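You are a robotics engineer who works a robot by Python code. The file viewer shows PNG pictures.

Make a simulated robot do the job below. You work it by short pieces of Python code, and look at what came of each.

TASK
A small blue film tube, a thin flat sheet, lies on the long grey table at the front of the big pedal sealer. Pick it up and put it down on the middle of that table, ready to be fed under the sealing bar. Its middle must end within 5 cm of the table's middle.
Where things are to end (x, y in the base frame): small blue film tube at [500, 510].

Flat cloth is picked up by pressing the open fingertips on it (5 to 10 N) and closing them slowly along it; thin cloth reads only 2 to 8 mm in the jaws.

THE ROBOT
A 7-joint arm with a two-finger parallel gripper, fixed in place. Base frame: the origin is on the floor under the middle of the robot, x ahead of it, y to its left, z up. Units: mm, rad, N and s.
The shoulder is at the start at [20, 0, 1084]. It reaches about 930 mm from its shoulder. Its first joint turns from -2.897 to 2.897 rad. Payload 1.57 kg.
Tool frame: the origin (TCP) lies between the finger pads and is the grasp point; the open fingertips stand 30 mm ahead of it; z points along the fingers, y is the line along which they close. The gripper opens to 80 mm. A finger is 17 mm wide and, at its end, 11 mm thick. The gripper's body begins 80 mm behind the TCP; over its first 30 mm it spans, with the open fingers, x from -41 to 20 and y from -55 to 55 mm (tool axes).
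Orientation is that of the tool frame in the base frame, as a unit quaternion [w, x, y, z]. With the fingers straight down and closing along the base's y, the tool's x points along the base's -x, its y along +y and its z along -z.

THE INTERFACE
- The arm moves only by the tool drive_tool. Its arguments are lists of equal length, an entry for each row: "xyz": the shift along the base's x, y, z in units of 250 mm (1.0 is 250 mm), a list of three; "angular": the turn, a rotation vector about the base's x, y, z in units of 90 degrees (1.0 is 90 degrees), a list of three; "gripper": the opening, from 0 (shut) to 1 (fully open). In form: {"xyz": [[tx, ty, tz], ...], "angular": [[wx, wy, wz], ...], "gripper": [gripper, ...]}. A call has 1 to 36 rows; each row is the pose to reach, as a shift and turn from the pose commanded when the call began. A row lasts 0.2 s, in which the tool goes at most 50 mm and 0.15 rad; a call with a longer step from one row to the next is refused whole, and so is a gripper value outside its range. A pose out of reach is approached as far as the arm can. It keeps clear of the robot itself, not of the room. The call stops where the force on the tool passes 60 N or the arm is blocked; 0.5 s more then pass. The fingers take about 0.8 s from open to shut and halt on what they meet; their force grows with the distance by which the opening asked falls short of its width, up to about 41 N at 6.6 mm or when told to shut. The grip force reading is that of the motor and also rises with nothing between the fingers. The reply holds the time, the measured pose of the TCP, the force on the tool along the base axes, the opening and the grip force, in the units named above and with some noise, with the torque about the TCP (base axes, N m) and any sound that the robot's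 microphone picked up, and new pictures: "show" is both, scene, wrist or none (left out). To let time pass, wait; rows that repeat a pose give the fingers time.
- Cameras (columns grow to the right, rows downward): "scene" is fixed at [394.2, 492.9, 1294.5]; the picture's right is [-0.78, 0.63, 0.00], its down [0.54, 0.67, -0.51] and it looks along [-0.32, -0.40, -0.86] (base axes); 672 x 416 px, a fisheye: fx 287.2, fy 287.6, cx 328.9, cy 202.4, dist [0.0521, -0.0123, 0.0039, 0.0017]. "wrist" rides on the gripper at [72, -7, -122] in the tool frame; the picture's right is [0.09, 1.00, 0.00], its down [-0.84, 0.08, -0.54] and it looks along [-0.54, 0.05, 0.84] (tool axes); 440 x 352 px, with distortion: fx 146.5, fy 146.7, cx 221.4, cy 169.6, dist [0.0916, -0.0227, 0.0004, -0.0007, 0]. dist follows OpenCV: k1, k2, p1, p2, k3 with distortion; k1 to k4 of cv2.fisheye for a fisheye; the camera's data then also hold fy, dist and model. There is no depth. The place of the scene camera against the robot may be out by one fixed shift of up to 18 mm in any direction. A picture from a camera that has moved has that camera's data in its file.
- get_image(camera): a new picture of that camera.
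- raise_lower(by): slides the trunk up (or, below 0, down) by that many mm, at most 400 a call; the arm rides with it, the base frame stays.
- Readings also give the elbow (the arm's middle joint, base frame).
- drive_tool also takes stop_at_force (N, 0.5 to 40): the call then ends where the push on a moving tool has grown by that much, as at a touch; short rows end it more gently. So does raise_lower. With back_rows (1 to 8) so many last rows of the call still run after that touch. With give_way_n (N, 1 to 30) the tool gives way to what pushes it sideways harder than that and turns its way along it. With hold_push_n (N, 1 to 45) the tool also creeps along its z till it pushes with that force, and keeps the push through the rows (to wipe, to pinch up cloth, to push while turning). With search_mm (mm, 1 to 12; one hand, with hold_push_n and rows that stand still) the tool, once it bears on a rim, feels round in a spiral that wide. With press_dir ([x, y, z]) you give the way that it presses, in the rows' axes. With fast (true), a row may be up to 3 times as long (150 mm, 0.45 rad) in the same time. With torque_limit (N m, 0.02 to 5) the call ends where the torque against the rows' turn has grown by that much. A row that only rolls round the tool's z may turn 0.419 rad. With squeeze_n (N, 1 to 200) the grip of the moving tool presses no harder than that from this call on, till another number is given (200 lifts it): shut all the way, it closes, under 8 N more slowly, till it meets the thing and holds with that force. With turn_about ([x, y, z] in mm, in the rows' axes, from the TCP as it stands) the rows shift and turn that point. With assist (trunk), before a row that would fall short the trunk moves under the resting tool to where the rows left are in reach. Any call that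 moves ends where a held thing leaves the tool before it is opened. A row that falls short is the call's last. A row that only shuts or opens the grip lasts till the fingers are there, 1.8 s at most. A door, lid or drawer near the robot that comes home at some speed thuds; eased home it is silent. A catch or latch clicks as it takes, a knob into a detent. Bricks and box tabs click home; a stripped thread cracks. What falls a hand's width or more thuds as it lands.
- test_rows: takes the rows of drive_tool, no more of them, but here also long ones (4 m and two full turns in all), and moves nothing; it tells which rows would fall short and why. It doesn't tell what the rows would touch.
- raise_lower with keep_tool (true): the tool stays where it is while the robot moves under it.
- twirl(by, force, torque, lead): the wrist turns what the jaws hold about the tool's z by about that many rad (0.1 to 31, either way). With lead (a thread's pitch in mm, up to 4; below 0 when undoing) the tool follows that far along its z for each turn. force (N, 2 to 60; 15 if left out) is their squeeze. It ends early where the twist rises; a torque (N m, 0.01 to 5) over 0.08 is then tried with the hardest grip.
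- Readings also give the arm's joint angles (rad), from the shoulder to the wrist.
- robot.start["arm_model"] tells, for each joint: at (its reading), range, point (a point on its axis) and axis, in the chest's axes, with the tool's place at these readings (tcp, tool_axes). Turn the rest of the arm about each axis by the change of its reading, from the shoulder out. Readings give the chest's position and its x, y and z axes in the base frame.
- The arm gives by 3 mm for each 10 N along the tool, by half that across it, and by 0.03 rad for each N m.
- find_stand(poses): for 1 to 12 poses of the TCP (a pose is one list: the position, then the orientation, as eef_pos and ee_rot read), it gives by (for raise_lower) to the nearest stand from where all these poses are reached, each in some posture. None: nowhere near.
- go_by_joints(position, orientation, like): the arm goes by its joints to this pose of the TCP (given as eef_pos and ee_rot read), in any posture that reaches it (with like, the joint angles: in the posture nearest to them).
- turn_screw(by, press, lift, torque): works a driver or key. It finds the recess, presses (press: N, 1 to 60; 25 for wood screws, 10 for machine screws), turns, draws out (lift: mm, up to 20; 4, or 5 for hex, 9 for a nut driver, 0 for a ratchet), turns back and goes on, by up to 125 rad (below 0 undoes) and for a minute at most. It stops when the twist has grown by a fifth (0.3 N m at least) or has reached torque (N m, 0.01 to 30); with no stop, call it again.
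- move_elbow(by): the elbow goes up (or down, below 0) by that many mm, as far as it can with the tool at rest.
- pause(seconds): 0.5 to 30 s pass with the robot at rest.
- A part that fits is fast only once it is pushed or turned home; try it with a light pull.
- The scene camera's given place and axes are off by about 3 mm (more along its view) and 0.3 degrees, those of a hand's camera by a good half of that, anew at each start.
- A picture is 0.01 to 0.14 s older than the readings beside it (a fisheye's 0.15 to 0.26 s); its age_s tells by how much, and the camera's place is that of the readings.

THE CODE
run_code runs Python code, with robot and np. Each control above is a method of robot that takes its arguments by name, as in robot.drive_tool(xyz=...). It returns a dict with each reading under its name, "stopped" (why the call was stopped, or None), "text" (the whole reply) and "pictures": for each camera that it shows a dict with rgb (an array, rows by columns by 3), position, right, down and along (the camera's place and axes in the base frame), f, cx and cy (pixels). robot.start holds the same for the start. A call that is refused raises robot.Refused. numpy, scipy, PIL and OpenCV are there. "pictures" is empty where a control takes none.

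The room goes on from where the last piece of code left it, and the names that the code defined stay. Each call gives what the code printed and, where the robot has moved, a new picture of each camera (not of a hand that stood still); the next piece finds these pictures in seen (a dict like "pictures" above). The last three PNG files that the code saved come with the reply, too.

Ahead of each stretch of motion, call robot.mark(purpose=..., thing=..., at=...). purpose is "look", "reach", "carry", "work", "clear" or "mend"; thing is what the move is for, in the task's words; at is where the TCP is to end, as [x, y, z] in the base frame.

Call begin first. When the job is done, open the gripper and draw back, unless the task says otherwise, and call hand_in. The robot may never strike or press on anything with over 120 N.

Request:
begin()

```text
The code runs in /workdir/runs/start0.
time_s: 0.0
eef_pos: [408.5, 378.1, 1036.9]
ee_rot: [0.0, 0.001, 1.0, 0.0]
force: [0.1, 0.2, -0.4]
ft_torque: [-0.01, -0.01, -0.01]
width: 80.0
grasp_force: 0.1
joint angles: [-0.763, 0.552, 0.014, 1.45, -0.007, 1.14, 0.777]
elbow: [178.0, 151.6, 1375.9]
trunk travel left (down, up): [-264.0, 216.0]
chest position: [0.0, 0.6, 1084.9]
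chest axes: [[1.0, 0.0004, 0.0], [-0.0004, 1.0, 0.0], [0.0, 0.0, 1.0]]
at 0 s; pictures: scene, wrist
```

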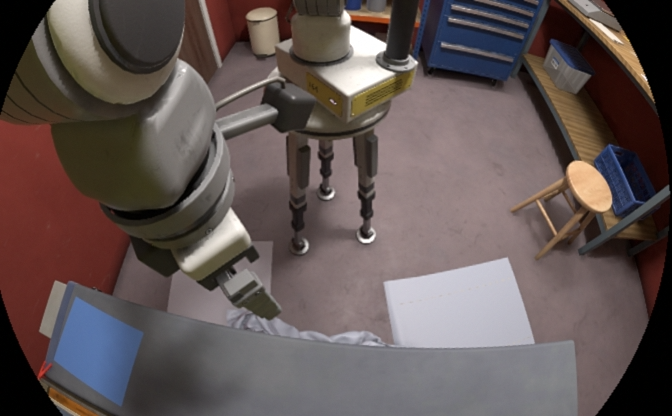

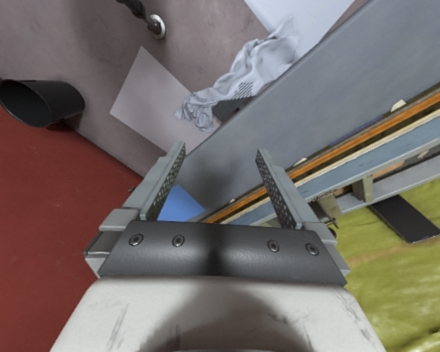

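```python
import cv2
from PIL import Image
print(robot.start.keys())
for k,v in robot.start.items():
    if k!='pictures': print(k,v)
for n,p in robot.start['pictures'].items():
    print(n,{k:v for k,v in p.items() if k!='rgb'})
    im=Image.fromarray(p['rgb']); im.resize((im.width*3,im.height*3),Image.BICUBIC).save(n+'.png')
```

```text
dict_keys(['stopped', 'text', 'time_s', 'eef_pos', 'ee_rot', 'force', 'ft_torque', 'width', 'grasp_force', 'joint angles', 'elbow', 'trunk travel left (down, up)', 'chest position', 'chest axes', 'pictures', 'arm_model'])
stopped None
text time_s: 0.0
eef_pos: [408.5, 378.1, 1036.9]
ee_rot: [0.0, 0.001, 1.0, 0.0]
force: [0.1, 0.2, -0.4]
ft_torque: [-0.01, -0.01, -0.01]
width: 80.0
grasp_force: 0.1
joint angles: [-0.763, 0.552, 0.014, 1.45, -0.007, 1.14, 0.777]
elbow: [178.0, 151.6, 1375.9]
trunk travel left (down, up): [-264.0, 216.0]
chest position: [0.0, 0.6, 1084.9]
chest axes: [[1.0, 0.0004, 0.0], [-0.0004, 1.0, 0.0], [0.0, 0.0, 1.0]]
time_s 0.0
eef_pos [408.5, 378.1, 1036.9]
ee_rot [0.0, 0.001, 1.0, 0.0]
force [0.1, 0.2, -0.4]
ft_torque [-0.01, -0.01, -0.01]
width 80.0
grasp_force 0.1
joint angles [-0.763, 0.552, 0.014, 1.45, -0.007, 1.14, 0.777]
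elbow [178.0, 151.6, 1375.9]
trunk travel left (down, up) [-264.0, 216.0]
chest position [0.0, 0.6, 1084.9]
chest axes [[1.0, 0.0004, 0.0], [-0.0004, 1.0, 0.0], [0.0, 0.0, 1.0]]
arm_model {'at': [-0.76323, 0.55205, 0.01326, 1.45054, -0.00785, 1.13918, 0.77737], 'range': [[-2.86234, 2.86234], [-1.46608, 2.05949], [-2.56563, 2.56563], [0.03491, 2.56563], [-2.86234, 2.86234], [-2.00713, 2.00713], [-3.00197, 3.00197]], 'point': [[20.0, 0.0, -140.0], [20.0, 0.0, 0.0], [60.9, 39.1, 92.0], [177.2, 150.9, 288.6], [257.9, 230.1, 274.1], [407.6, 377.5, 177.4], [407.6, 377.5, 107.4]], 'axis': [[0.0, 0.0, -1.0], [-0.6912, 0.7226, 0.0], [0.379, 0.3625, 0.8515], [-0.6994, 0.7147, 0.007], [0.6472, 0.6373, -0.4184], [-0.7017, 0.7125, -0.0001], [0.0001, 0.0, -1.0]], 'slides': [False, False, False, False, False, False, False], 'tcp': [407.6, 377.5, -47.6], 'tool_axes': [[-1.0, -0.0005, -0.0001], [-0.0005, 1.0, 0.0], [0.0001, 0.0, -1.0]]}
scene {'position': array([ 394.2,  492.9, 1294.5]), 'right': array([-0.7764,  0.6303,  0.    ]), 'down': array([ 0.5419,  0.6676, -0.5105]), 'along': array([-0.3217, -0.3963, -0.8599]), 'f': 287.2, 'cx': 328.9, 'cy': 202.4, 'fy': 287.6, 'dist': array([ 0.0521, -0.0123,  0.0039,  0.0017]), 'model': 'fisheye', 'age_s': 0.187}
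wrist {'position': array([ 336. ,  370.7, 1159.7]), 'right': array([-9.310e-02,  9.957e-01,  3.000e-04]), 'down': array([0.837 , 0.0781, 0.5417]), 'along': array([ 0.5393,  0.0506, -0.8406]), 'f': 146.5, 'cx': 221.4, 'cy': 169.6, 'fy': 146.7, 'dist': array([ 0.0916, -0.0227,  0.0004, -0.0007,  0.    ]), 'model': 'radial', 'age_s': 0.032}
at 0 s; pictures: wrist.png
```

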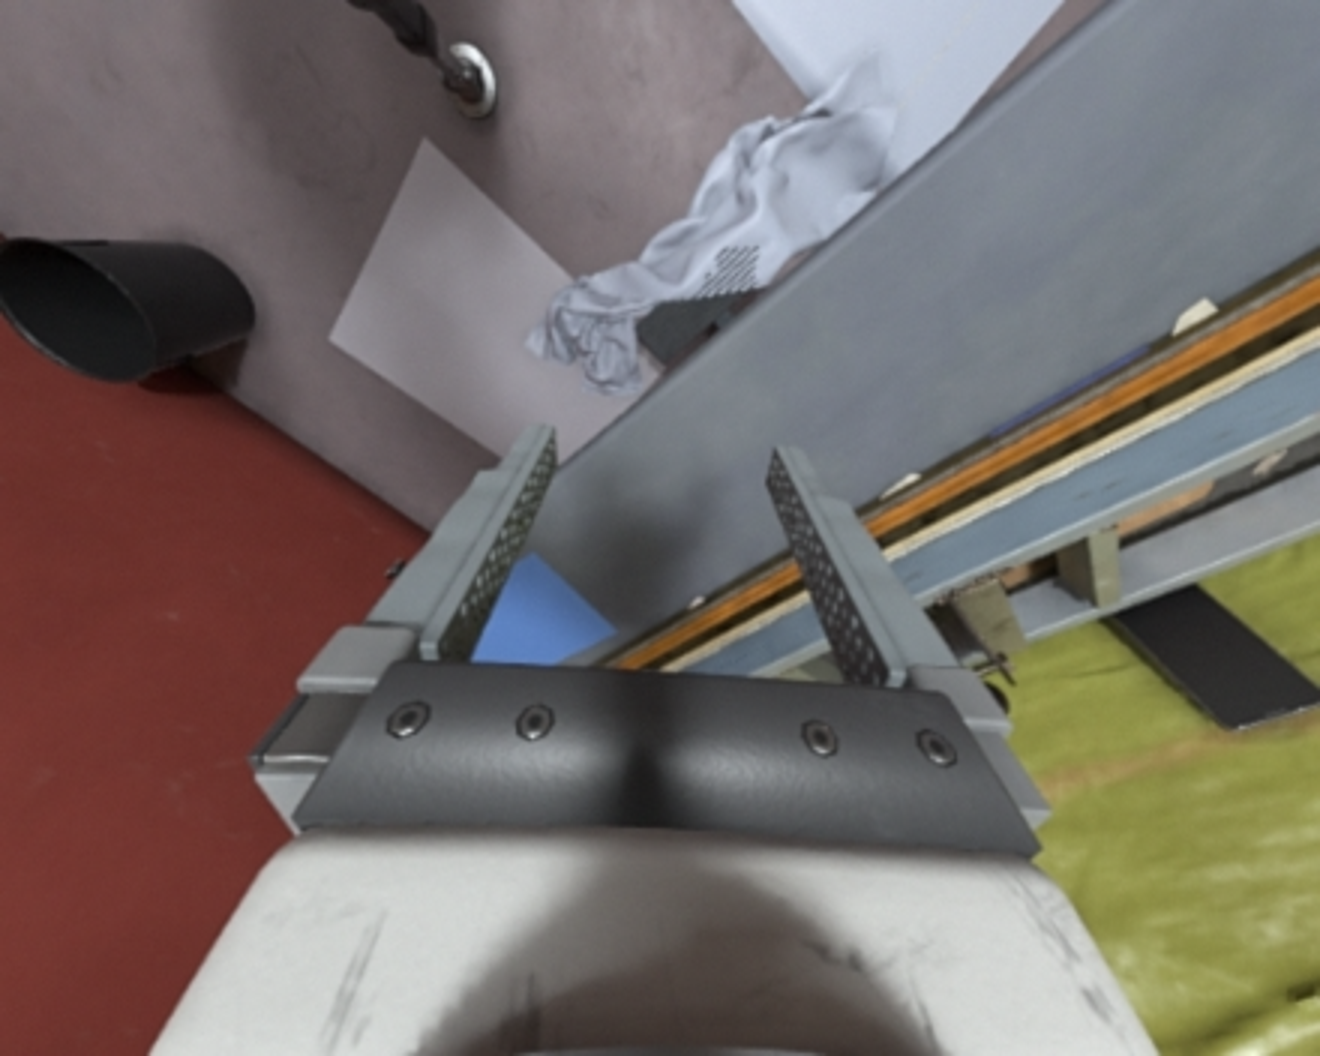

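View /workdir/runs/start0/scene.png

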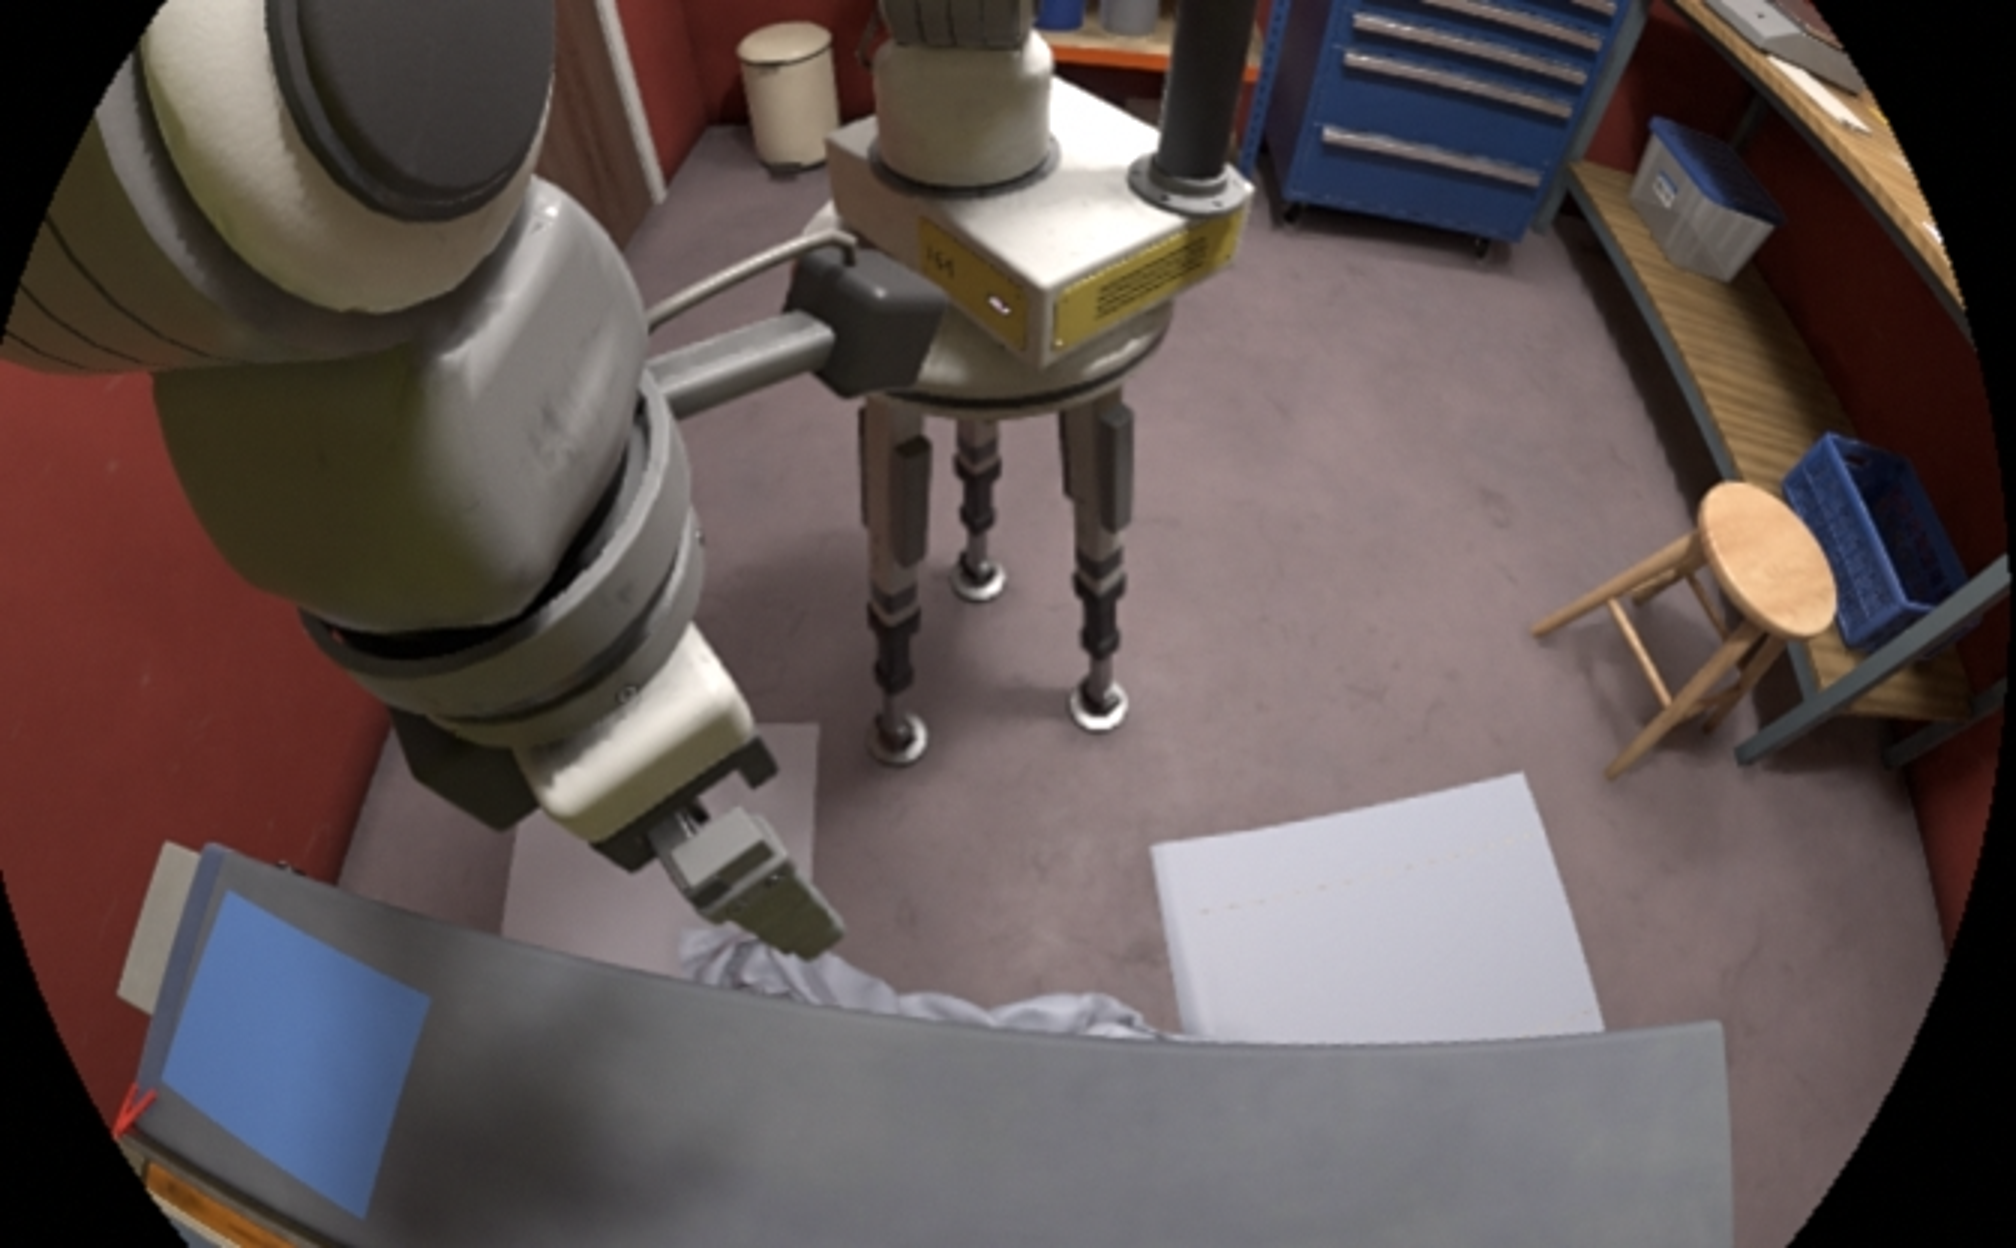

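```python
def ray(p,uv):
    K=np.array([[p['f'],0,p['cx']],[0,p['fy'],p['cy']],[0,0,1.]])
    pt=np.array(uv,float).reshape(-1,1,2)
    if p['model']=='fisheye':
        xd=(pt[:,0,0]-p['cx'])/p['f']; yd=(pt[:,0,1]-p['cy'])/p['fy']
        td=np.hypot(xd,yd); t=td.copy(); k=p['dist']
        for i in range(30):
            t=t-(t*(1+k[0]*t**2+k[1]*t**4+k[2]*t**6+k[3]*t**8)-td)/(1+3*k[0]*t**2+5*k[1]*t**4+7*k[2]*t**6+9*k[3]*t**8)
        d=np.c_[np.sin(t)*xd/td,np.sin(t)*yd/td,np.cos(t)]
    else:
        n=cv2.undistortPointsIter(pt,K,p['dist'],None,None,(3,100,1e-9)).reshape(-1,2)
        d=np.c_[n,np.ones(len(n))]
    R=np.array([p['right'],p['down'],p['along']])
    d=d@R
    return d/np.linalg.norm(d,axis=1,keepdims=True)
def proj(p,X):
    X=np.array(X,float).reshape(-1,3)
    R=np.array([p['right'],p['down'],p['along']])
    c=(X-p['position'])@R.T
    k=p['dist']
    if p['model']=='fisheye':
        r=np.hypot(c[:,0],c[:,1]); t=np.arctan2(r,c[:,2])
        td=t*(1+k[0]*t**2+k[1]*t**4+k[2]*t**6+k[3]*t**8)
        return np.c_[p['cx']+p['f']*td*c[:,0]/r,p['cy']+p['fy']*td*c[:,1]/r]
    x=c[:,0]/c[:,2]; y=c[:,1]/c[:,2]; r2=x*x+y*y
    s=1+k[0]*r2+k[1]*r2**2+k[4]*r2**3
    xx=x*s+2*k[2]*x*y+k[3]*(r2+2*x*x); yy=y*s+k[2]*(r2+2*y*y)+2*k[3]*x*y
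    o=np.c_[p['cx']+p['f']*xx,p['cy']+p['fy']*yy]
    o[(c[:,2]<=0)|(r2>4.2)]=-1000
    return o
def onz(p,uv,z):
    d=ray(p,uv); return p['position']+d*((z-p['position'][2])/d[:,2])[:,None]
def tri(obs):
    A=np.zeros((3,3));b=np.zeros(3);L=[]
    for p,uv in obs:
        d=ray(p,uv)[0];M=np.eye(3)-np.outer(d,d);A+=M;b+=M@p['position'];L.append((M,p['position']))
    X=np.linalg.solve(A,b);return X,[np.linalg.norm(M@(X-o)) for M,o in L]
np.set_printoptions(precision=1,suppress=True)
S0=robot.start['pictures']['scene'];W0=robot.start['pictures']['wrist']
u=lambda *a:(np.array(a,float)+.5)/3-.5
print(tri([(S0,u(431,999)),(W0,u(533,552))]))
print(tri([(S0,u(364,1218)),(W0,u(617,632))]))
for z in (800,850,880,900):
    print(z,onz(S0,u((231,890),(431,999),(364,1218),(162,1078),(211,843),(1720,1021),(1732,1240),(1000,1030),(135,1135),(320,1240)),z))
    print(onz(W0,u((560,465),(1115,0),(620,640),(1320,255)),z))
```

```text
(array([677.3, 243.3, 745.5]), [np.float64(2.395670245852043), np.float64(2.3956702458519006)])
(array([806.1, 346.8, 745.5]), [np.float64(2.929791592326834), np.float64(2.9297915923268327)])
800 [[777.5 105.4 800. ]
 [650.6 265.9 800. ]
 [767.4 359.  800. ]
 [896.7 197.4 800. ]
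 [785.6  58.3 800. ]
 [ 31.3 821.7 800. ]
 [135.5 927.6 800. ]
 [372.6 477.  800. ]
 [943.5 221.2 800. ]
 [808.6 355.9 800. ]]
[[527.5 292.7 800. ]
 [224.7 600.2 800. ]
 [755.  356.  800. ]
 [325.3 808.  800. ]]
850 [[738.7 144.6 850. ]
 [624.7 288.9 850. ]
 [729.7 372.5 850. ]
 [845.9 227.3 850. ]
 [746.  102.3 850. ]
 [ 68.  788.5 850. ]
 [161.7 883.6 850. ]
 [374.8 478.6 850. ]
 [888.  248.7 850. ]
 [766.7 369.8 850. ]]
[[500.9 303.6 850. ]
 [240.2 568.3 850. ]
 [696.7 358.  850. ]
 [326.8 747.2 850. ]]
880 [[715.5 168.1 880. ]
 [609.2 302.6 880. ]
 [707.1 380.7 880. ]
 [815.4 245.2 880. ]
 [722.3 128.6 880. ]
 [ 90.  768.5 880. ]
 [177.4 857.3 880. ]
 [376.1 479.6 880. ]
 [854.6 265.2 880. ]
 [741.5 378.1 880. ]]
[[484.9 310.1 880. ]
 [249.5 549.1 880. ]
 [661.8 359.2 880. ]
 [327.7 710.7 880. ]]
900 [[700.  183.8 900. ]
 [598.8 311.8 900. ]
 [692.  386.1 900. ]
 [795.1 257.1 900. ]
 [706.5 146.2 900. ]
 [104.7 755.2 900. ]
 [187.8 839.7 900. ]
 [377.  480.2 900. ]
 [832.4 276.1 900. ]
 [724.8 383.6 900. ]]
[[474.3 314.4 900. ]
 [255.7 536.4 900. ]
 [638.5 360.1 900. ]
 [328.3 686.4 900. ]]
at 0 s; pictures: none, as the robot has not moved
```

```python
def ortho(p,z,x0,x1,y0,y1,s=1.0,grid=100):
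    xs=np.arange(x0,x1,1/s);ys=np.arange(y1,y0,-1/s)
    X,Y=np.meshgrid(xs,ys)
    uv=proj(p,np.c_[X.ravel(),Y.ravel(),np.full(X.size,z)]).astype(np.float32)
    im=cv2.remap(p['rgb'],uv[:,0].reshape(X.shape),uv[:,1].reshape(X.shape),cv2.INTER_CUBIC)
    im=np.ascontiguousarray(im)
    for x in range(int(np.ceil(x0/grid)*grid),x1,grid):
        for y in range(int(np.ceil(y0/grid)*grid),y1,grid):
            c=(int((x-x0)*s),int((y1-y)*s));cv2.drawMarker(im,c,(255,255,0),0,6,1)
            cv2.putText(im,f'{x},{y}',(c[0]+3,c[1]-3),0,0.3,(255,255,0),1)
    cv2.circle(im,(int((500-x0)*s),int((y1-510)*s)),int(50*s),(255,0,0),1)
    return im
a=ortho(S0,745,-100,1100,-100,1100,0.8);b=ortho(W0,745,-100,1100,-100,1100,0.8)
Image.fromarray(np.hstack([a,b])).save('o.png')
c=onz(S0,u((231,890),(431,999),(364,1218),(162,1078)),745);print(c,c.mean(0),np.linalg.norm(c-np.roll(c,1,0),axis=1))
print(onz(S0,u((211,843),(1720,1021),(1732,1240),(1000,1030),(135,1135),(320,1240)),745))
im=Image.fromarray(S0['rgb'][260:416,20:200]);im.resize((180*7,156*7),Image.BICUBIC).save('c.png')
P=np.array(robot.start['eef_pos'])
tips=np.array([P+[dx,dy,-30] for dx in(-8.5,8.5) for dy in (-51,-40,40,51)])
print(proj(S0,tips)*3+1);print(proj(W0,tips)*3+1)
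```

```text
[[820.1  62.3 745. ]
 [679.2 240.7 745. ]
 [809.  344.1 745. ]
 [952.6 164.5 745. ]] [815.2 202.9 745. ] [167.3 227.3 166.  230. ]
[[ 829.1   10.   745. ]
 [  -9.1  858.3  745. ]
 [ 106.8  975.9  745. ]
 [ 370.2  475.2  745. ]
 [1004.6  191.   745. ]
 [ 854.7  340.7  745. ]]
[[696.9 713.1]
 [711.2 734.7]
 [833.  908.3]
 [852.2 934.1]
 [659.7 738.5]
 [673.5 760.6]
 [792.2 938. ]
 [811.  964.4]]
[[528.4 419.5]
 [559.5 422.4]
 [775.4 441.5]
 [804.7 443.8]
 [532.  461.8]
 [561.3 464.3]
 [765.4 481.3]
 [793.  483.4]]
at 0 s; pictures: o.png, c.png
```

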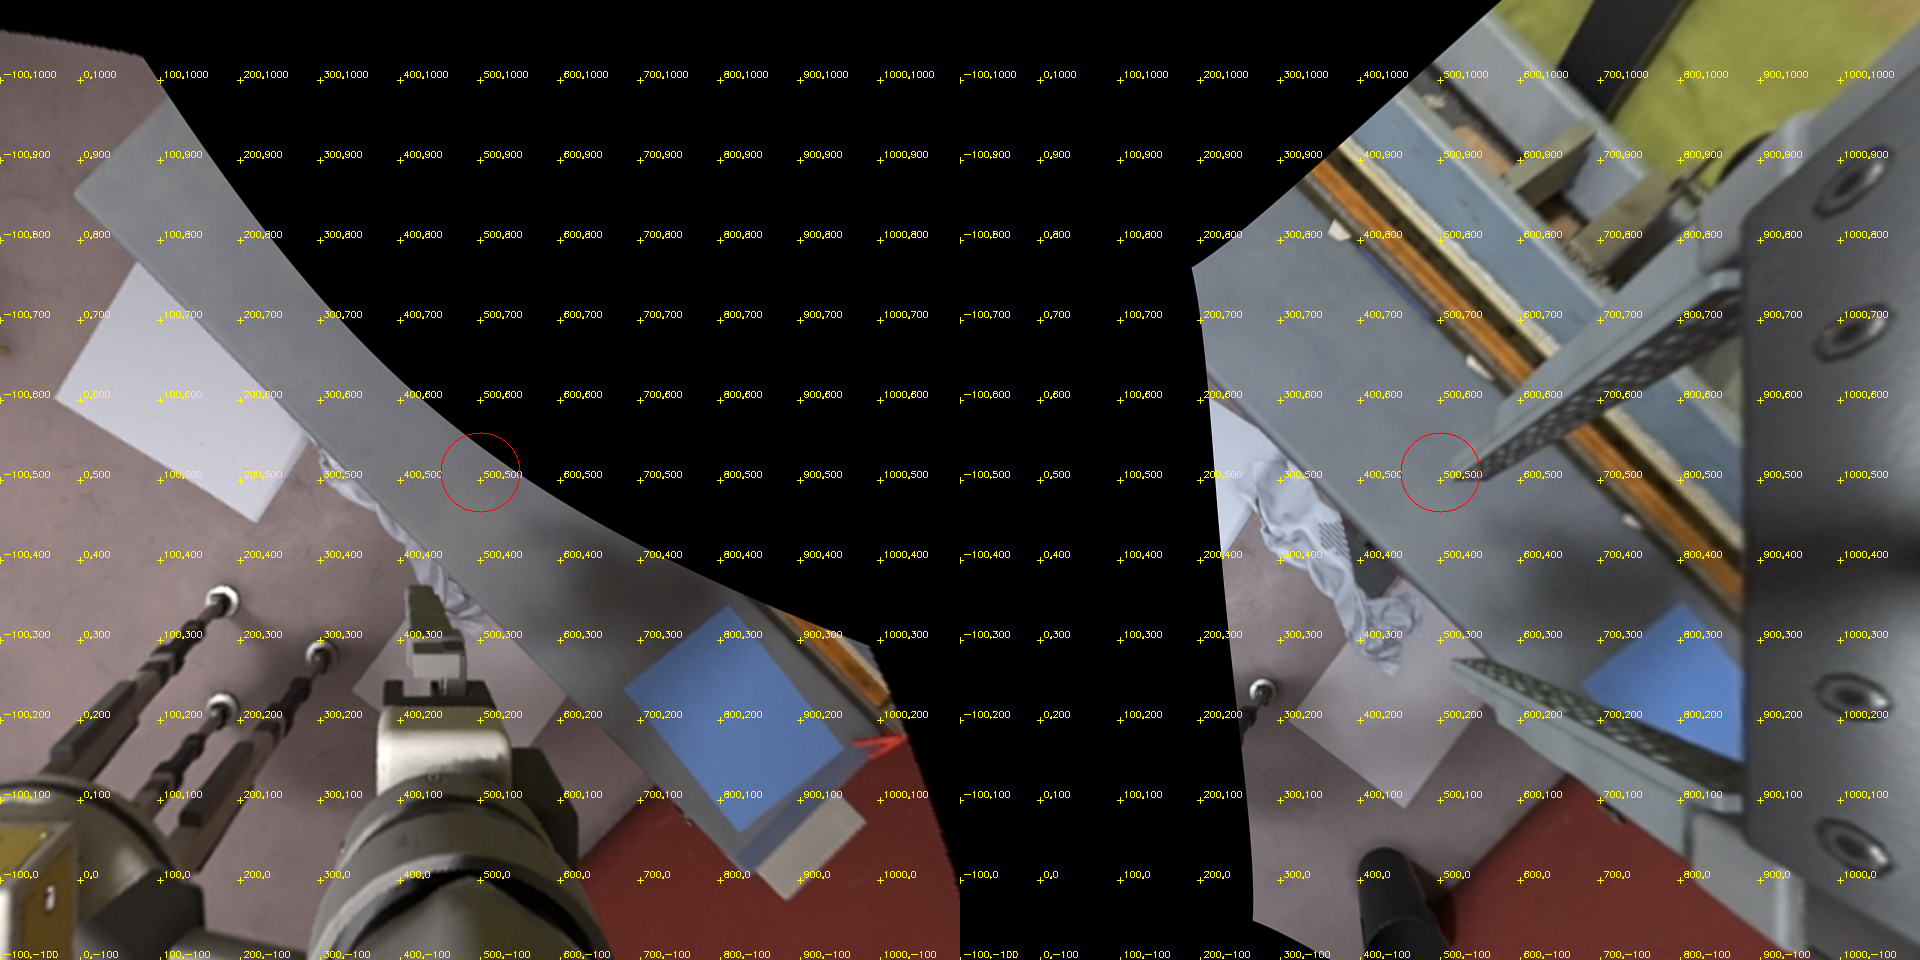

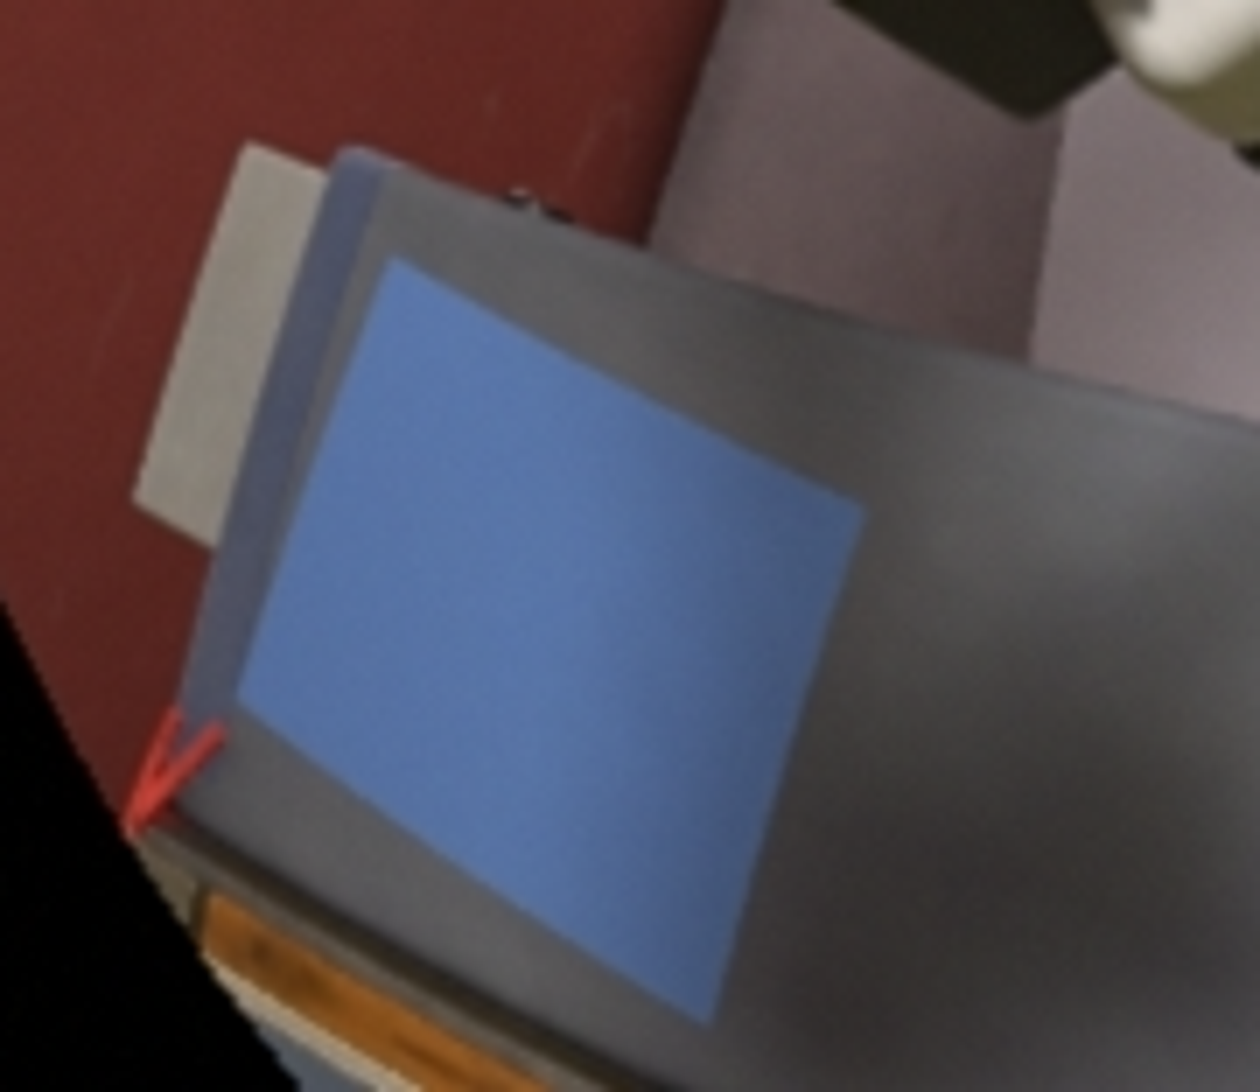

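```python
from scipy.spatial.transform import Rotation as Rot
def Rof(q): return Rot.from_quat([q[1],q[2],q[3],q[0]])
def qof(R): q=R.as_quat(); return [float(q[3]),float(q[0]),float(q[1]),float(q[2])]
def ori(yaw,tilt):
    a=np.radians(yaw);t=np.radians(tilt)
    z=np.array([np.sin(t)*np.cos(a),np.sin(t)*np.sin(a),-np.cos(t)]);y=np.array([-np.sin(a),np.cos(a),0])
    return Rot.from_matrix(np.c_[np.cross(y,z),y,z])
P0=np.array(robot.start['eef_pos']);R0=Rof(robot.start['ee_rot'])
for tip in ([780,246,745],[766,255,765]):
  for t in (15,20,24,27,30,34):
    R=ori(38,t);P=np.array(tip)-30*R.as_matrix()[:,2]
    r=robot.test_rows(xyz=[((P-P0)/250).tolist()],angular=[((R*R0.inv()).as_rotvec()/(np.pi/2)).tolist()],gripper=[1])
    f=robot.find_stand(poses=[P.tolist()+qof(R)])
    print(tip,t,P,r['text'],'|',f['text'])
```

```text
[780, 246, 745] 15 [773.9 241.2 774. ] would fall short: row 1 (row 1: the arm is stretched; short by 63.0 mm and 0.087 rad; no clear posture reaches the last pose from here; with assist the robot looks for a place from which the rows are in reach) | by: None
[780, 246, 745] 20 [771.9 239.7 773.2] would fall short: row 1 (row 1: the arm is stretched; short by 31.0 mm and 0.052 rad; no clear posture reaches the last pose from here; it does with the tool turned by [0.332, -0.419, 0.0] rad about the base axes; with assist the robot looks for a place from which the rows are in reach) | by: None
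[780, 246, 745] 24 [770.4 238.5 772.4] would fall short: row 1 (row 1: the arm is stretched; short by 8.0 mm and 0.017 rad; the last pose is in reach with the trunk moved by -50.0 mm; with assist the robot looks for a place from which the rows are in reach) | by: None
[780, 246, 745] 27 [769.3 237.6 771.7] every row is in reach | by: None
[780, 246, 745] 30 [768.2 236.8 771. ] every row is in reach | by: None
[780, 246, 745] 34 [766.8 235.7 769.9] every row is in reach | by: -100.0
[766, 255, 765] 15 [759.9 250.2 794. ] would fall short: row 1 (row 1: the arm is stretched; short by 42.0 mm and 0.07 rad; no clear posture reaches the last pose from here; it does with the tool turned by [0.332, -0.419, 0.0] rad about the base axes; with assist the robot looks for a place from which the rows are in reach) | by: None
[766, 255, 765] 20 [757.9 248.7 793.2] would fall short: row 1 (row 1: the arm is stretched; short by 10.0 mm and 0.017 rad; no clear posture reaches the last pose from here; it does with the tool turned by [0.332, -0.419, 0.0] rad about the base axes; with assist the robot looks for a place from which the rows are in reach) | by: None
[766, 255, 765] 24 [756.4 247.5 792.4] every row is in reach | by: None
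[766, 255, 765] 27 [755.3 246.6 791.7] every row is in reach | by: None
[766, 255, 765] 30 [754.2 245.8 791. ] every row is in reach | by: None
[766, 255, 765] 34 [752.8 244.7 789.9] every row is in reach | by: -100.0
at 0 s; pictures: scene, wrist
```

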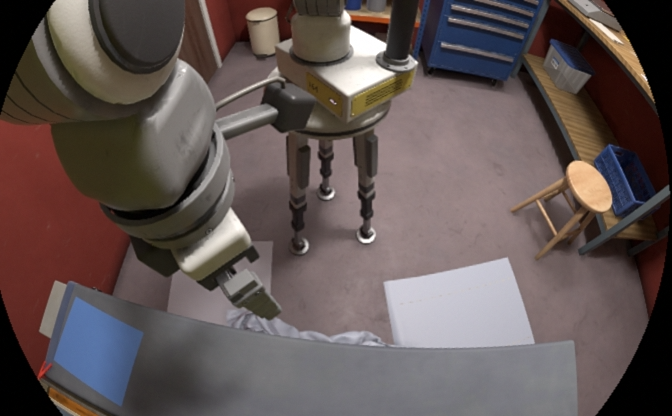

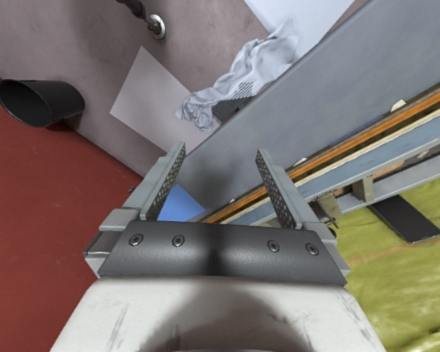

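```python
cmd={'P':P0.copy(),'R':R0}
def rows(Ps,Rs,gs):
    return dict(xyz=[((np.array(p)-cmd['P'])/250).tolist() for p in Ps],angular=[((r*cmd['R'].inv()).as_rotvec()/(np.pi/2)).tolist() for r in Rs],gripper=[float(g) for g in gs])
def drive(Ps,Rs,gs,**kw):
    r=robot.drive_tool(**rows(Ps,Rs,gs),**kw)
    if r['stopped'] or 'hold_push_n' in kw: cmd['P']=np.array(r['eef_pos']);cmd['R']=Rs[-1] if np.linalg.norm((Rs[-1]*Rof(r['ee_rot']).inv()).as_rotvec())<0.03 else Rof(r['ee_rot'])
    else: cmd['P']=np.array(Ps[-1],float);cmd['R']=Rs[-1]
    print(r['text']);return r
def line(P,R,n):
    s=(1-np.cos(np.pi*np.arange(1,n+1)/n))/2
    rv=(R*cmd['R'].inv()).as_rotvec()
    return [cmd['P']+(np.array(P)-cmd['P'])*k for k in s],[Rot.from_rotvec(rv*k)*cmd['R'] for k in s]
Rg=ori(38,28);zg=Rg.as_matrix()[:,2]
Ppre=np.array([776,249,752])-(30+95)*zg
print(Ppre)
Ps,Rs=line(Ppre,Rg,15)
print(robot.test_rows(**rows(Ps,Rs,[1]*15))['text'])
robot.mark(purpose='reach',thing='small blue film tube',at=Ppre.tolist())
r=drive(Ps,Rs,[1]*15)
```

```text
[729.8 212.9 862.4]
every row is in reach
time_s: 3.5
eef_pos: [728.9, 213.5, 864.2]
ee_rot: [0.227, -0.318, 0.917, 0.081]
force: [-0.2, -0.1, -0.3]
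ft_torque: [0.02, -0.02, 0.03]
width: 80.0
grasp_force: 0.2
joint angles: [-0.08, 1.133, 0.319, 1.019, -0.098, 0.578, -0.442]
elbow: [357.0, 37.9, 1208.7]
joints allow a turn about the tool's z of: [4.014, -2.967]
trunk travel left (down, up): [-264.0, 216.0]
chest position: [0.0, 0.5, 1084.9]
chest axes: [[1.0, 0.0, 0.0], [0.0, 1.0, 0.0001], [0.0, -0.0001, 1.0]]
at 4 s; pictures: scene, wrist
```

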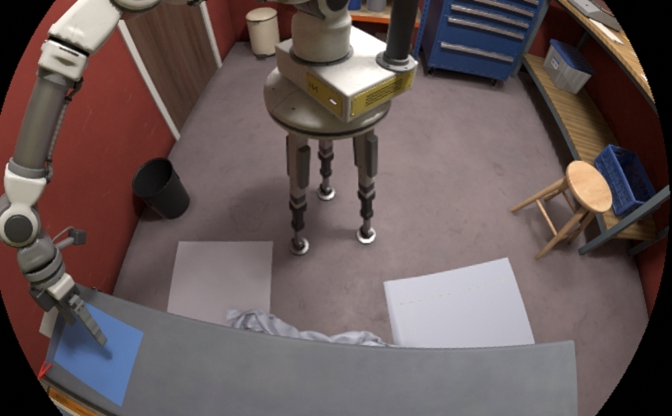

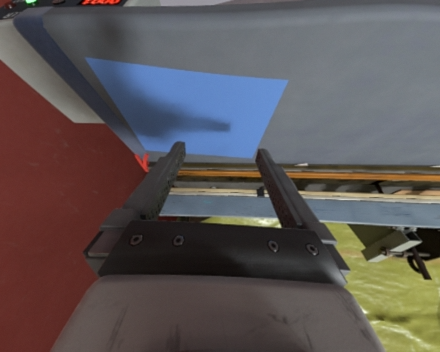

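```python
W1=seen['wrist'];S1=seen['scene']
def big(p,name,k=3):
    im=Image.fromarray(p['rgb']); im.resize((im.width*k,im.height*k),Image.BICUBIC).save(name)
big(W1,'w.png')
print({k:v for k,v in W1.items() if k!='rgb'})
```

```text
{'position': array([638.9, 133.2, 936.4]), 'right': array([-0.7,  0.7, -0. ]), 'down': array([0.3, 0.4, 0.9]), 'along': array([ 0.7,  0.6, -0.5]), 'f': 146.5, 'cx': 221.4, 'cy': 169.6, 'fy': 146.7, 'dist': array([ 0.1, -0. ,  0. , -0. ,  0. ]), 'model': 'radial', 'age_s': 0.034}
at 4 s; pictures: w.png
```

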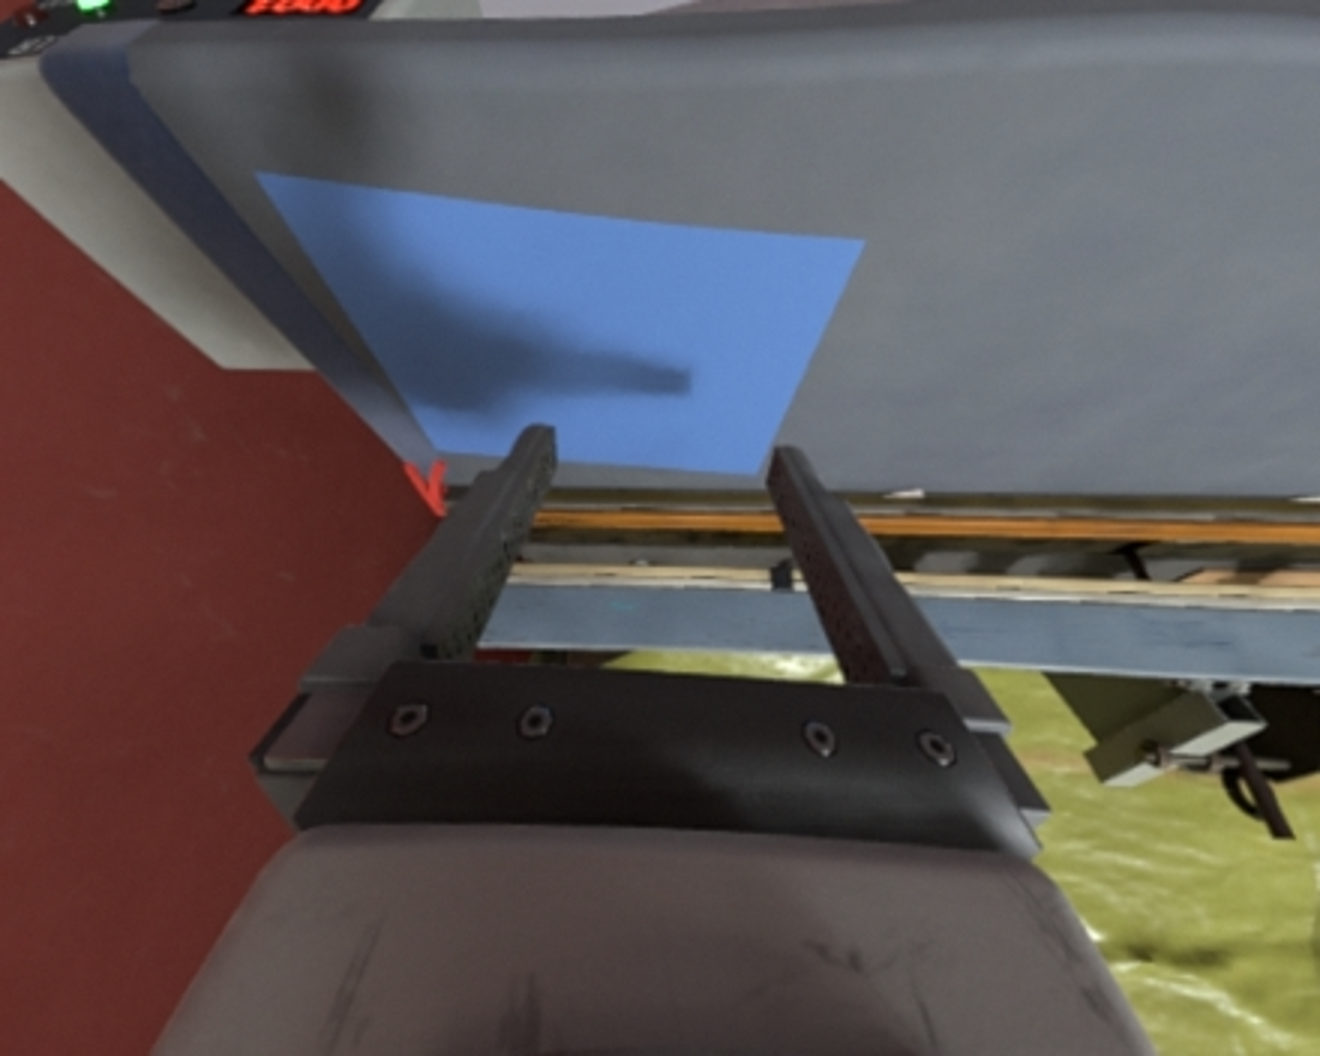

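```python
w1=u((255,172),(865,240),(757,474),(438,451));s0=u((231,890),(431,999),(364,1218),(162,1078))
print(tri([(W1,w1[1]),(W0,u(533,552))]),tri([(W1,w1[2]),(W0,u(617,632))]))
for i in range(4): print(tri([(W1,w1[i]),(S0,s0[i])]))
for z in (745,750,755,760):
    c=onz(W1,w1,z);e=np.roll(c,-1,0)-c;print(z,c[:,:2].tolist(),c.mean(0),np.linalg.norm(e,axis=1),np.degrees(np.arctan2(e[:,1],e[:,0])))
Image.fromarray(np.hstack([ortho(W1,752,350,1100,-50,700,1.2),ortho(S0,752,350,1100,-50,700,1.2)])).save('o.png')
```

```text
(array([664.6, 250.5, 760.5]), [np.float64(1.4179413518895367), np.float64(1.4179413518892643)]) (array([786.9, 349.9, 760.6]), [np.float64(0.5314296030089796), np.float64(0.5314296030090901)])
(array([796.4,  85. , 771.3]), [np.float64(2.6999363325293264), np.float64(2.699936332529383)])
(array([666.8, 249.6, 765. ]), [np.float64(1.8642921161217025), np.float64(1.8642921161219979)])
(array([790.3, 349.9, 763.3]), [np.float64(3.8363207375658295), np.float64(3.8363207375659267)])
(array([925.4, 180.8, 765.7]), [np.float64(4.6745907025224405), np.float64(4.674590702522757)])
745 [[817.3167424927487, 78.65116126382776], [668.0744871760354, 262.1041693657352], [800.8046808869294, 369.7742272322215], [950.9217713648754, 187.35689460210824]] [809.3 224.5 745. ] [236.5 170.9 236.2 172.2] [ 129.1   39.   -50.5 -140.9]
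750 [[812.6559080493646, 80.0761570510841], [667.3123532372675, 258.73676682222066], [796.5751960152751, 363.5941272522784], [942.7707324055004, 185.94213768982746]] [804.8 222.1 750. ] [230.3 166.4 230.1 167.7] [ 129.1   39.   -50.5 -140.9]
755 [[807.9950736059802, 81.50115283834043], [666.5502192984995, 255.36936427870614], [792.3457111436207, 357.41402727233526], [934.6196934461254, 184.52738077754668]] [800.4 219.7 755. ] [224.1 162.  223.9 163.2] [ 129.1   39.   -50.5 -140.9]
760 [[803.3342391625961, 82.92614862559675], [665.7880853597317, 252.00196173519166], [788.1162262719663, 351.2339272923922], [926.4686544867504, 183.1126238652659]] [795.9 217.3 760. ] [218.  157.5 217.7 158.7] [ 129.1   39.   -50.5 -140.9]
at 4 s; pictures: o.png
```

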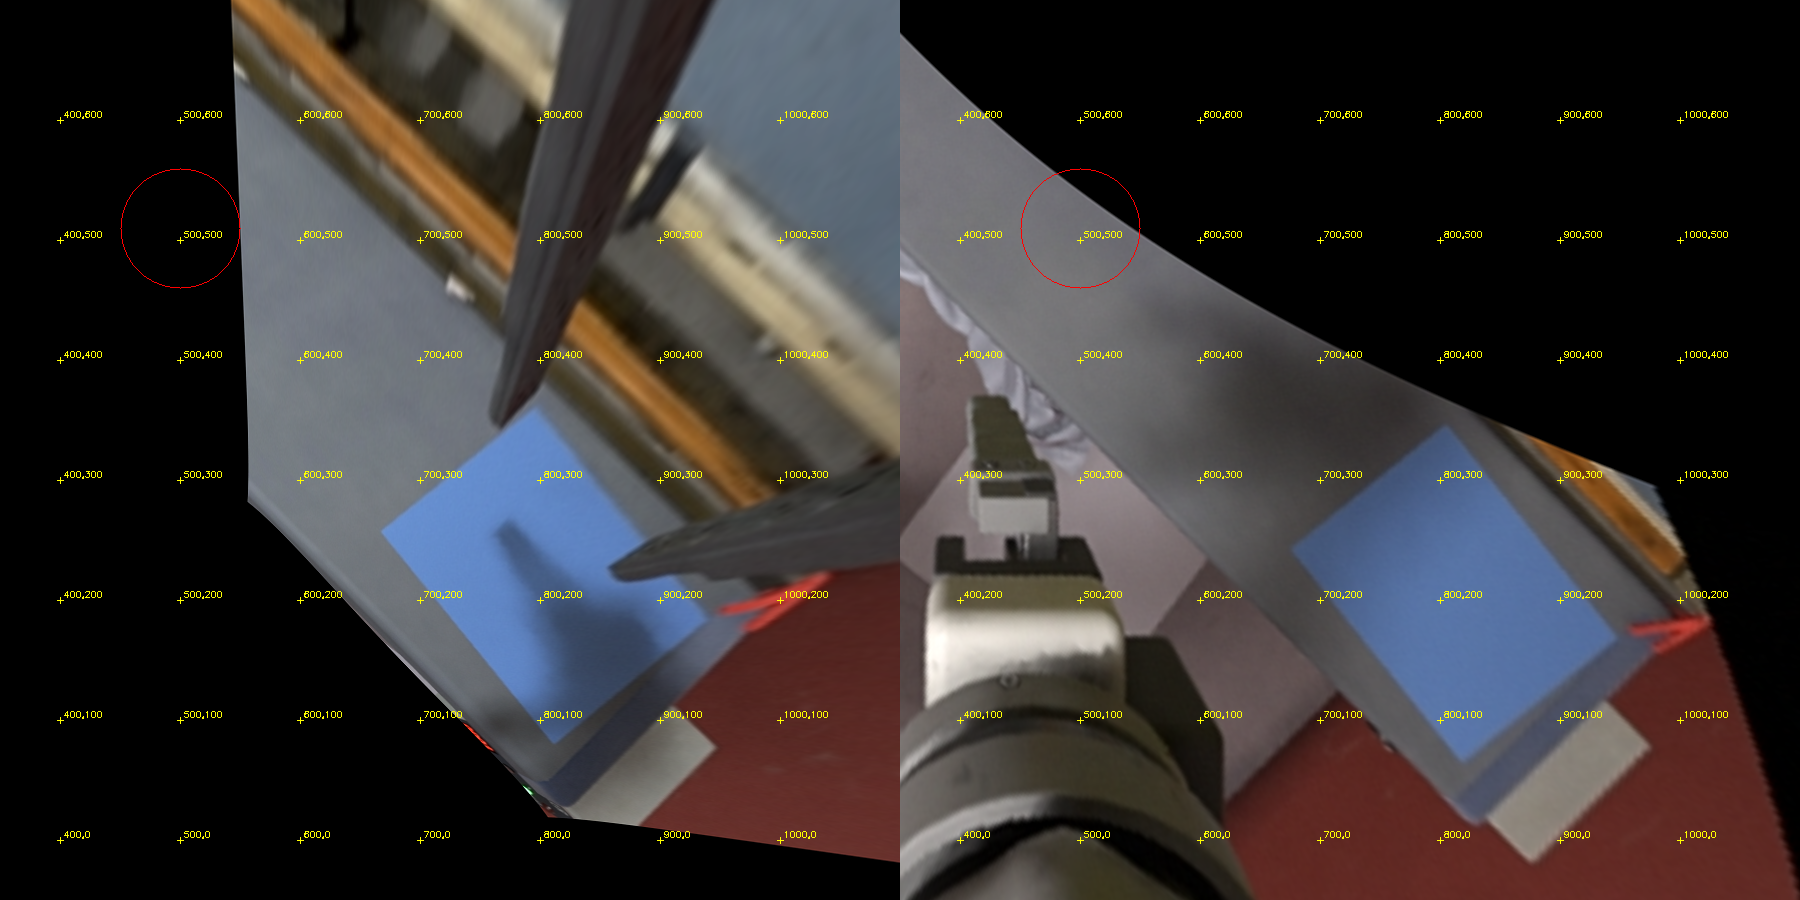

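```python
Rg=ori(39.2,26);Mg=Rg.as_matrix();zg=Mg[:,2]
out=np.array([np.cos(np.radians(39.2)),np.sin(np.radians(39.2)),0])
tip=np.array([766.7,255.2,759+8.5*np.sin(np.radians(26))])+4*out
Pg=tip-30*zg;print(Pg)
Ps,Rs=line(Pg+[0,0,9],Rg,6)
t=robot.test_rows(**rows(Ps+[Pg-[0,0,8]],Rs+[Rg],[1]*7))['text'];print(t)
if 'every row' in t:
    robot.mark(purpose='reach',thing='small blue film tube',at=Pg.tolist())
    r=drive(Ps,Rs,[1]*6)
    Ps=[Pg+[0,0,9-2*i] for i in range(1,9)]
    r=drive(Ps,[Rg]*8,[1]*8,stop_at_force=3)
```

```text
[759.6 249.4 789.7]
every row is in reach
time_s: 5.1
eef_pos: [759.3, 248.5, 797.3]
ee_rot: [0.212, -0.33, 0.917, 0.077]
force: [-0.2, -0.8, 0.0]
ft_torque: [-0.02, 0.01, 0.02]
width: 80.0
grasp_force: 0.1
joint angles: [-0.197, 1.443, 0.298, 0.538, -0.112, 0.763, -0.452]
elbow: [372.7, 81.1, 1099.1]
joints allow a turn about the tool's z of: [3.665, -2.618]
trunk travel left (down, up): [-264.0, 216.0]
chest position: [0.0, 0.6, 1084.9]
chest axes: [[1.0, 0.0, 0.0], [0.0, 1.0, 0.0], [0.0, 0.0, 1.0]]
time_s: 6.9
eef_pos: [757.7, 249.3, 791.5]
ee_rot: [0.213, -0.33, 0.917, 0.076]
force: [0.0, 0.3, -0.5]
ft_torque: [0.04, 0.02, -0.01]
width: 80.0
grasp_force: 0.0
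joint angles: [-0.199, 1.459, 0.298, 0.524, -0.112, 0.759, -0.454]
elbow: [370.8, 81.2, 1092.7]
joints allow a turn about the tool's z of: [3.665, -2.618]
trunk travel left (down, up): [-264.0, 216.0]
chest position: [0.0, 0.6, 1084.9]
chest axes: [[1.0, 0.0, 0.0], [0.0, 1.0, 0.0], [0.0, 0.0, 1.0]]
stopped in row 6: the force on the tool changed by as much as was asked; the commanded pose now lies on the row's line, as far along as the tool got
at 7 s; pictures: scene, wrist
```

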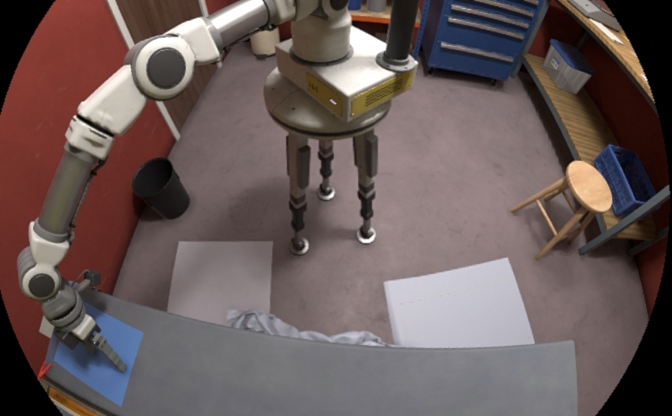

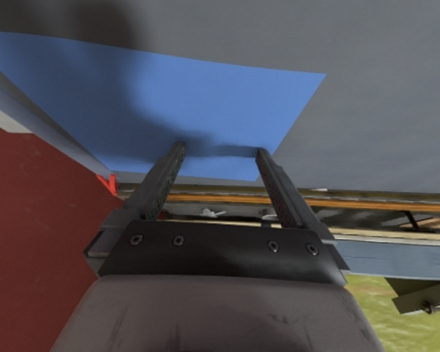

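```python
robot.mark(purpose='reach',thing='small blue film tube',at=(cmd['P']-[0,0,1]).tolist())
gs=[1]*4+list(np.linspace(1,0,15)[1:])+[0]
r=drive([cmd['P']]*len(gs),[Rg]*len(gs),gs,hold_push_n=7,press_dir=[0,0,-1])
```

```text
time_s: 16.0
eef_pos: [762.5, 248.5, 792.0]
ee_rot: [0.216, -0.326, 0.917, 0.076]
force: [0.0, 0.5, 6.1]
mean force: [0.11, -0.11, 6.96]
ft_torque: [0.07, -0.05, -0.02]
width: 1.7
grasp_force: 40.4
joint angles: [-0.201, 1.468, 0.297, 0.504, -0.11, 0.763, -0.449]
elbow: [369.7, 82.3, 1086.7]
joints allow a turn about the tool's z of: [3.665, -2.618]
trunk travel left (down, up): [-264.0, 216.0]
chest position: [-0.5, 0.5, 1084.9]
chest axes: [[1.0, 0.0, 0.0006], [0.0, 1.0, 0.0002], [-0.0006, -0.0002, 1.0]]
at 16 s; pictures: scene, wrist
```

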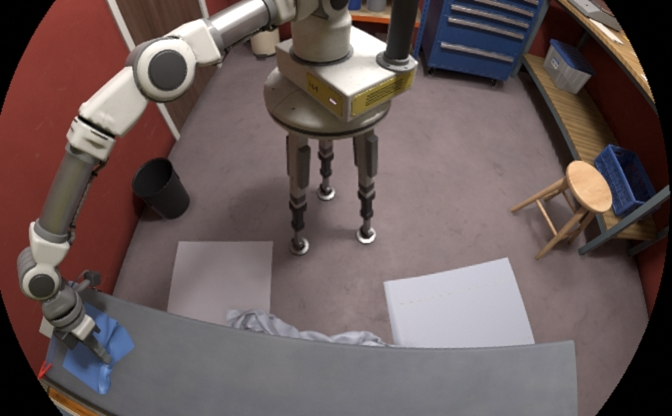

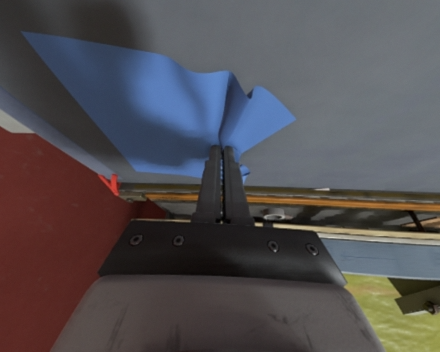

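```python
def crop(p,x0,x1,y0,y1,k,name):
    im=Image.fromarray(p['rgb'][y0:y1,x0:x1]);im.resize(((x1-x0)*k,(y1-y0)*k),Image.BICUBIC).save(name)
crop(seen['wrist'],0,340,0,240,4,'w.png');crop(seen['scene'],20,180,280,416,7,'c.png')
al=np.array([-np.sin(np.radians(45)),np.cos(np.radians(45)),0]);o45=np.array([al[1],-al[0],0])
print(onz(W0,u((560,465),(1115,0),(620,640),(1320,255)),760)@o45, np.array([500,510,0])@o45)
Rp=ori(45,26);zp=Rp.as_matrix()[:,2]
Pp=np.array([500,510,0])+48*al+4*o45-30*zp;Pp[2]=792;print(Pp)
print(robot.test_rows(**rows([cmd['P']+[0,0,150],Pp-150*al+[0,0,150],Pp],[Rg,Rp,Rp],[0]*3))['text'])
```

```text
[588.9 592.6 817.3 834.9] 714.177848998413
[459.6 537.5 792. ]
every row is in reach
at 16 s; pictures: scene, wrist, w.png, c.png
```

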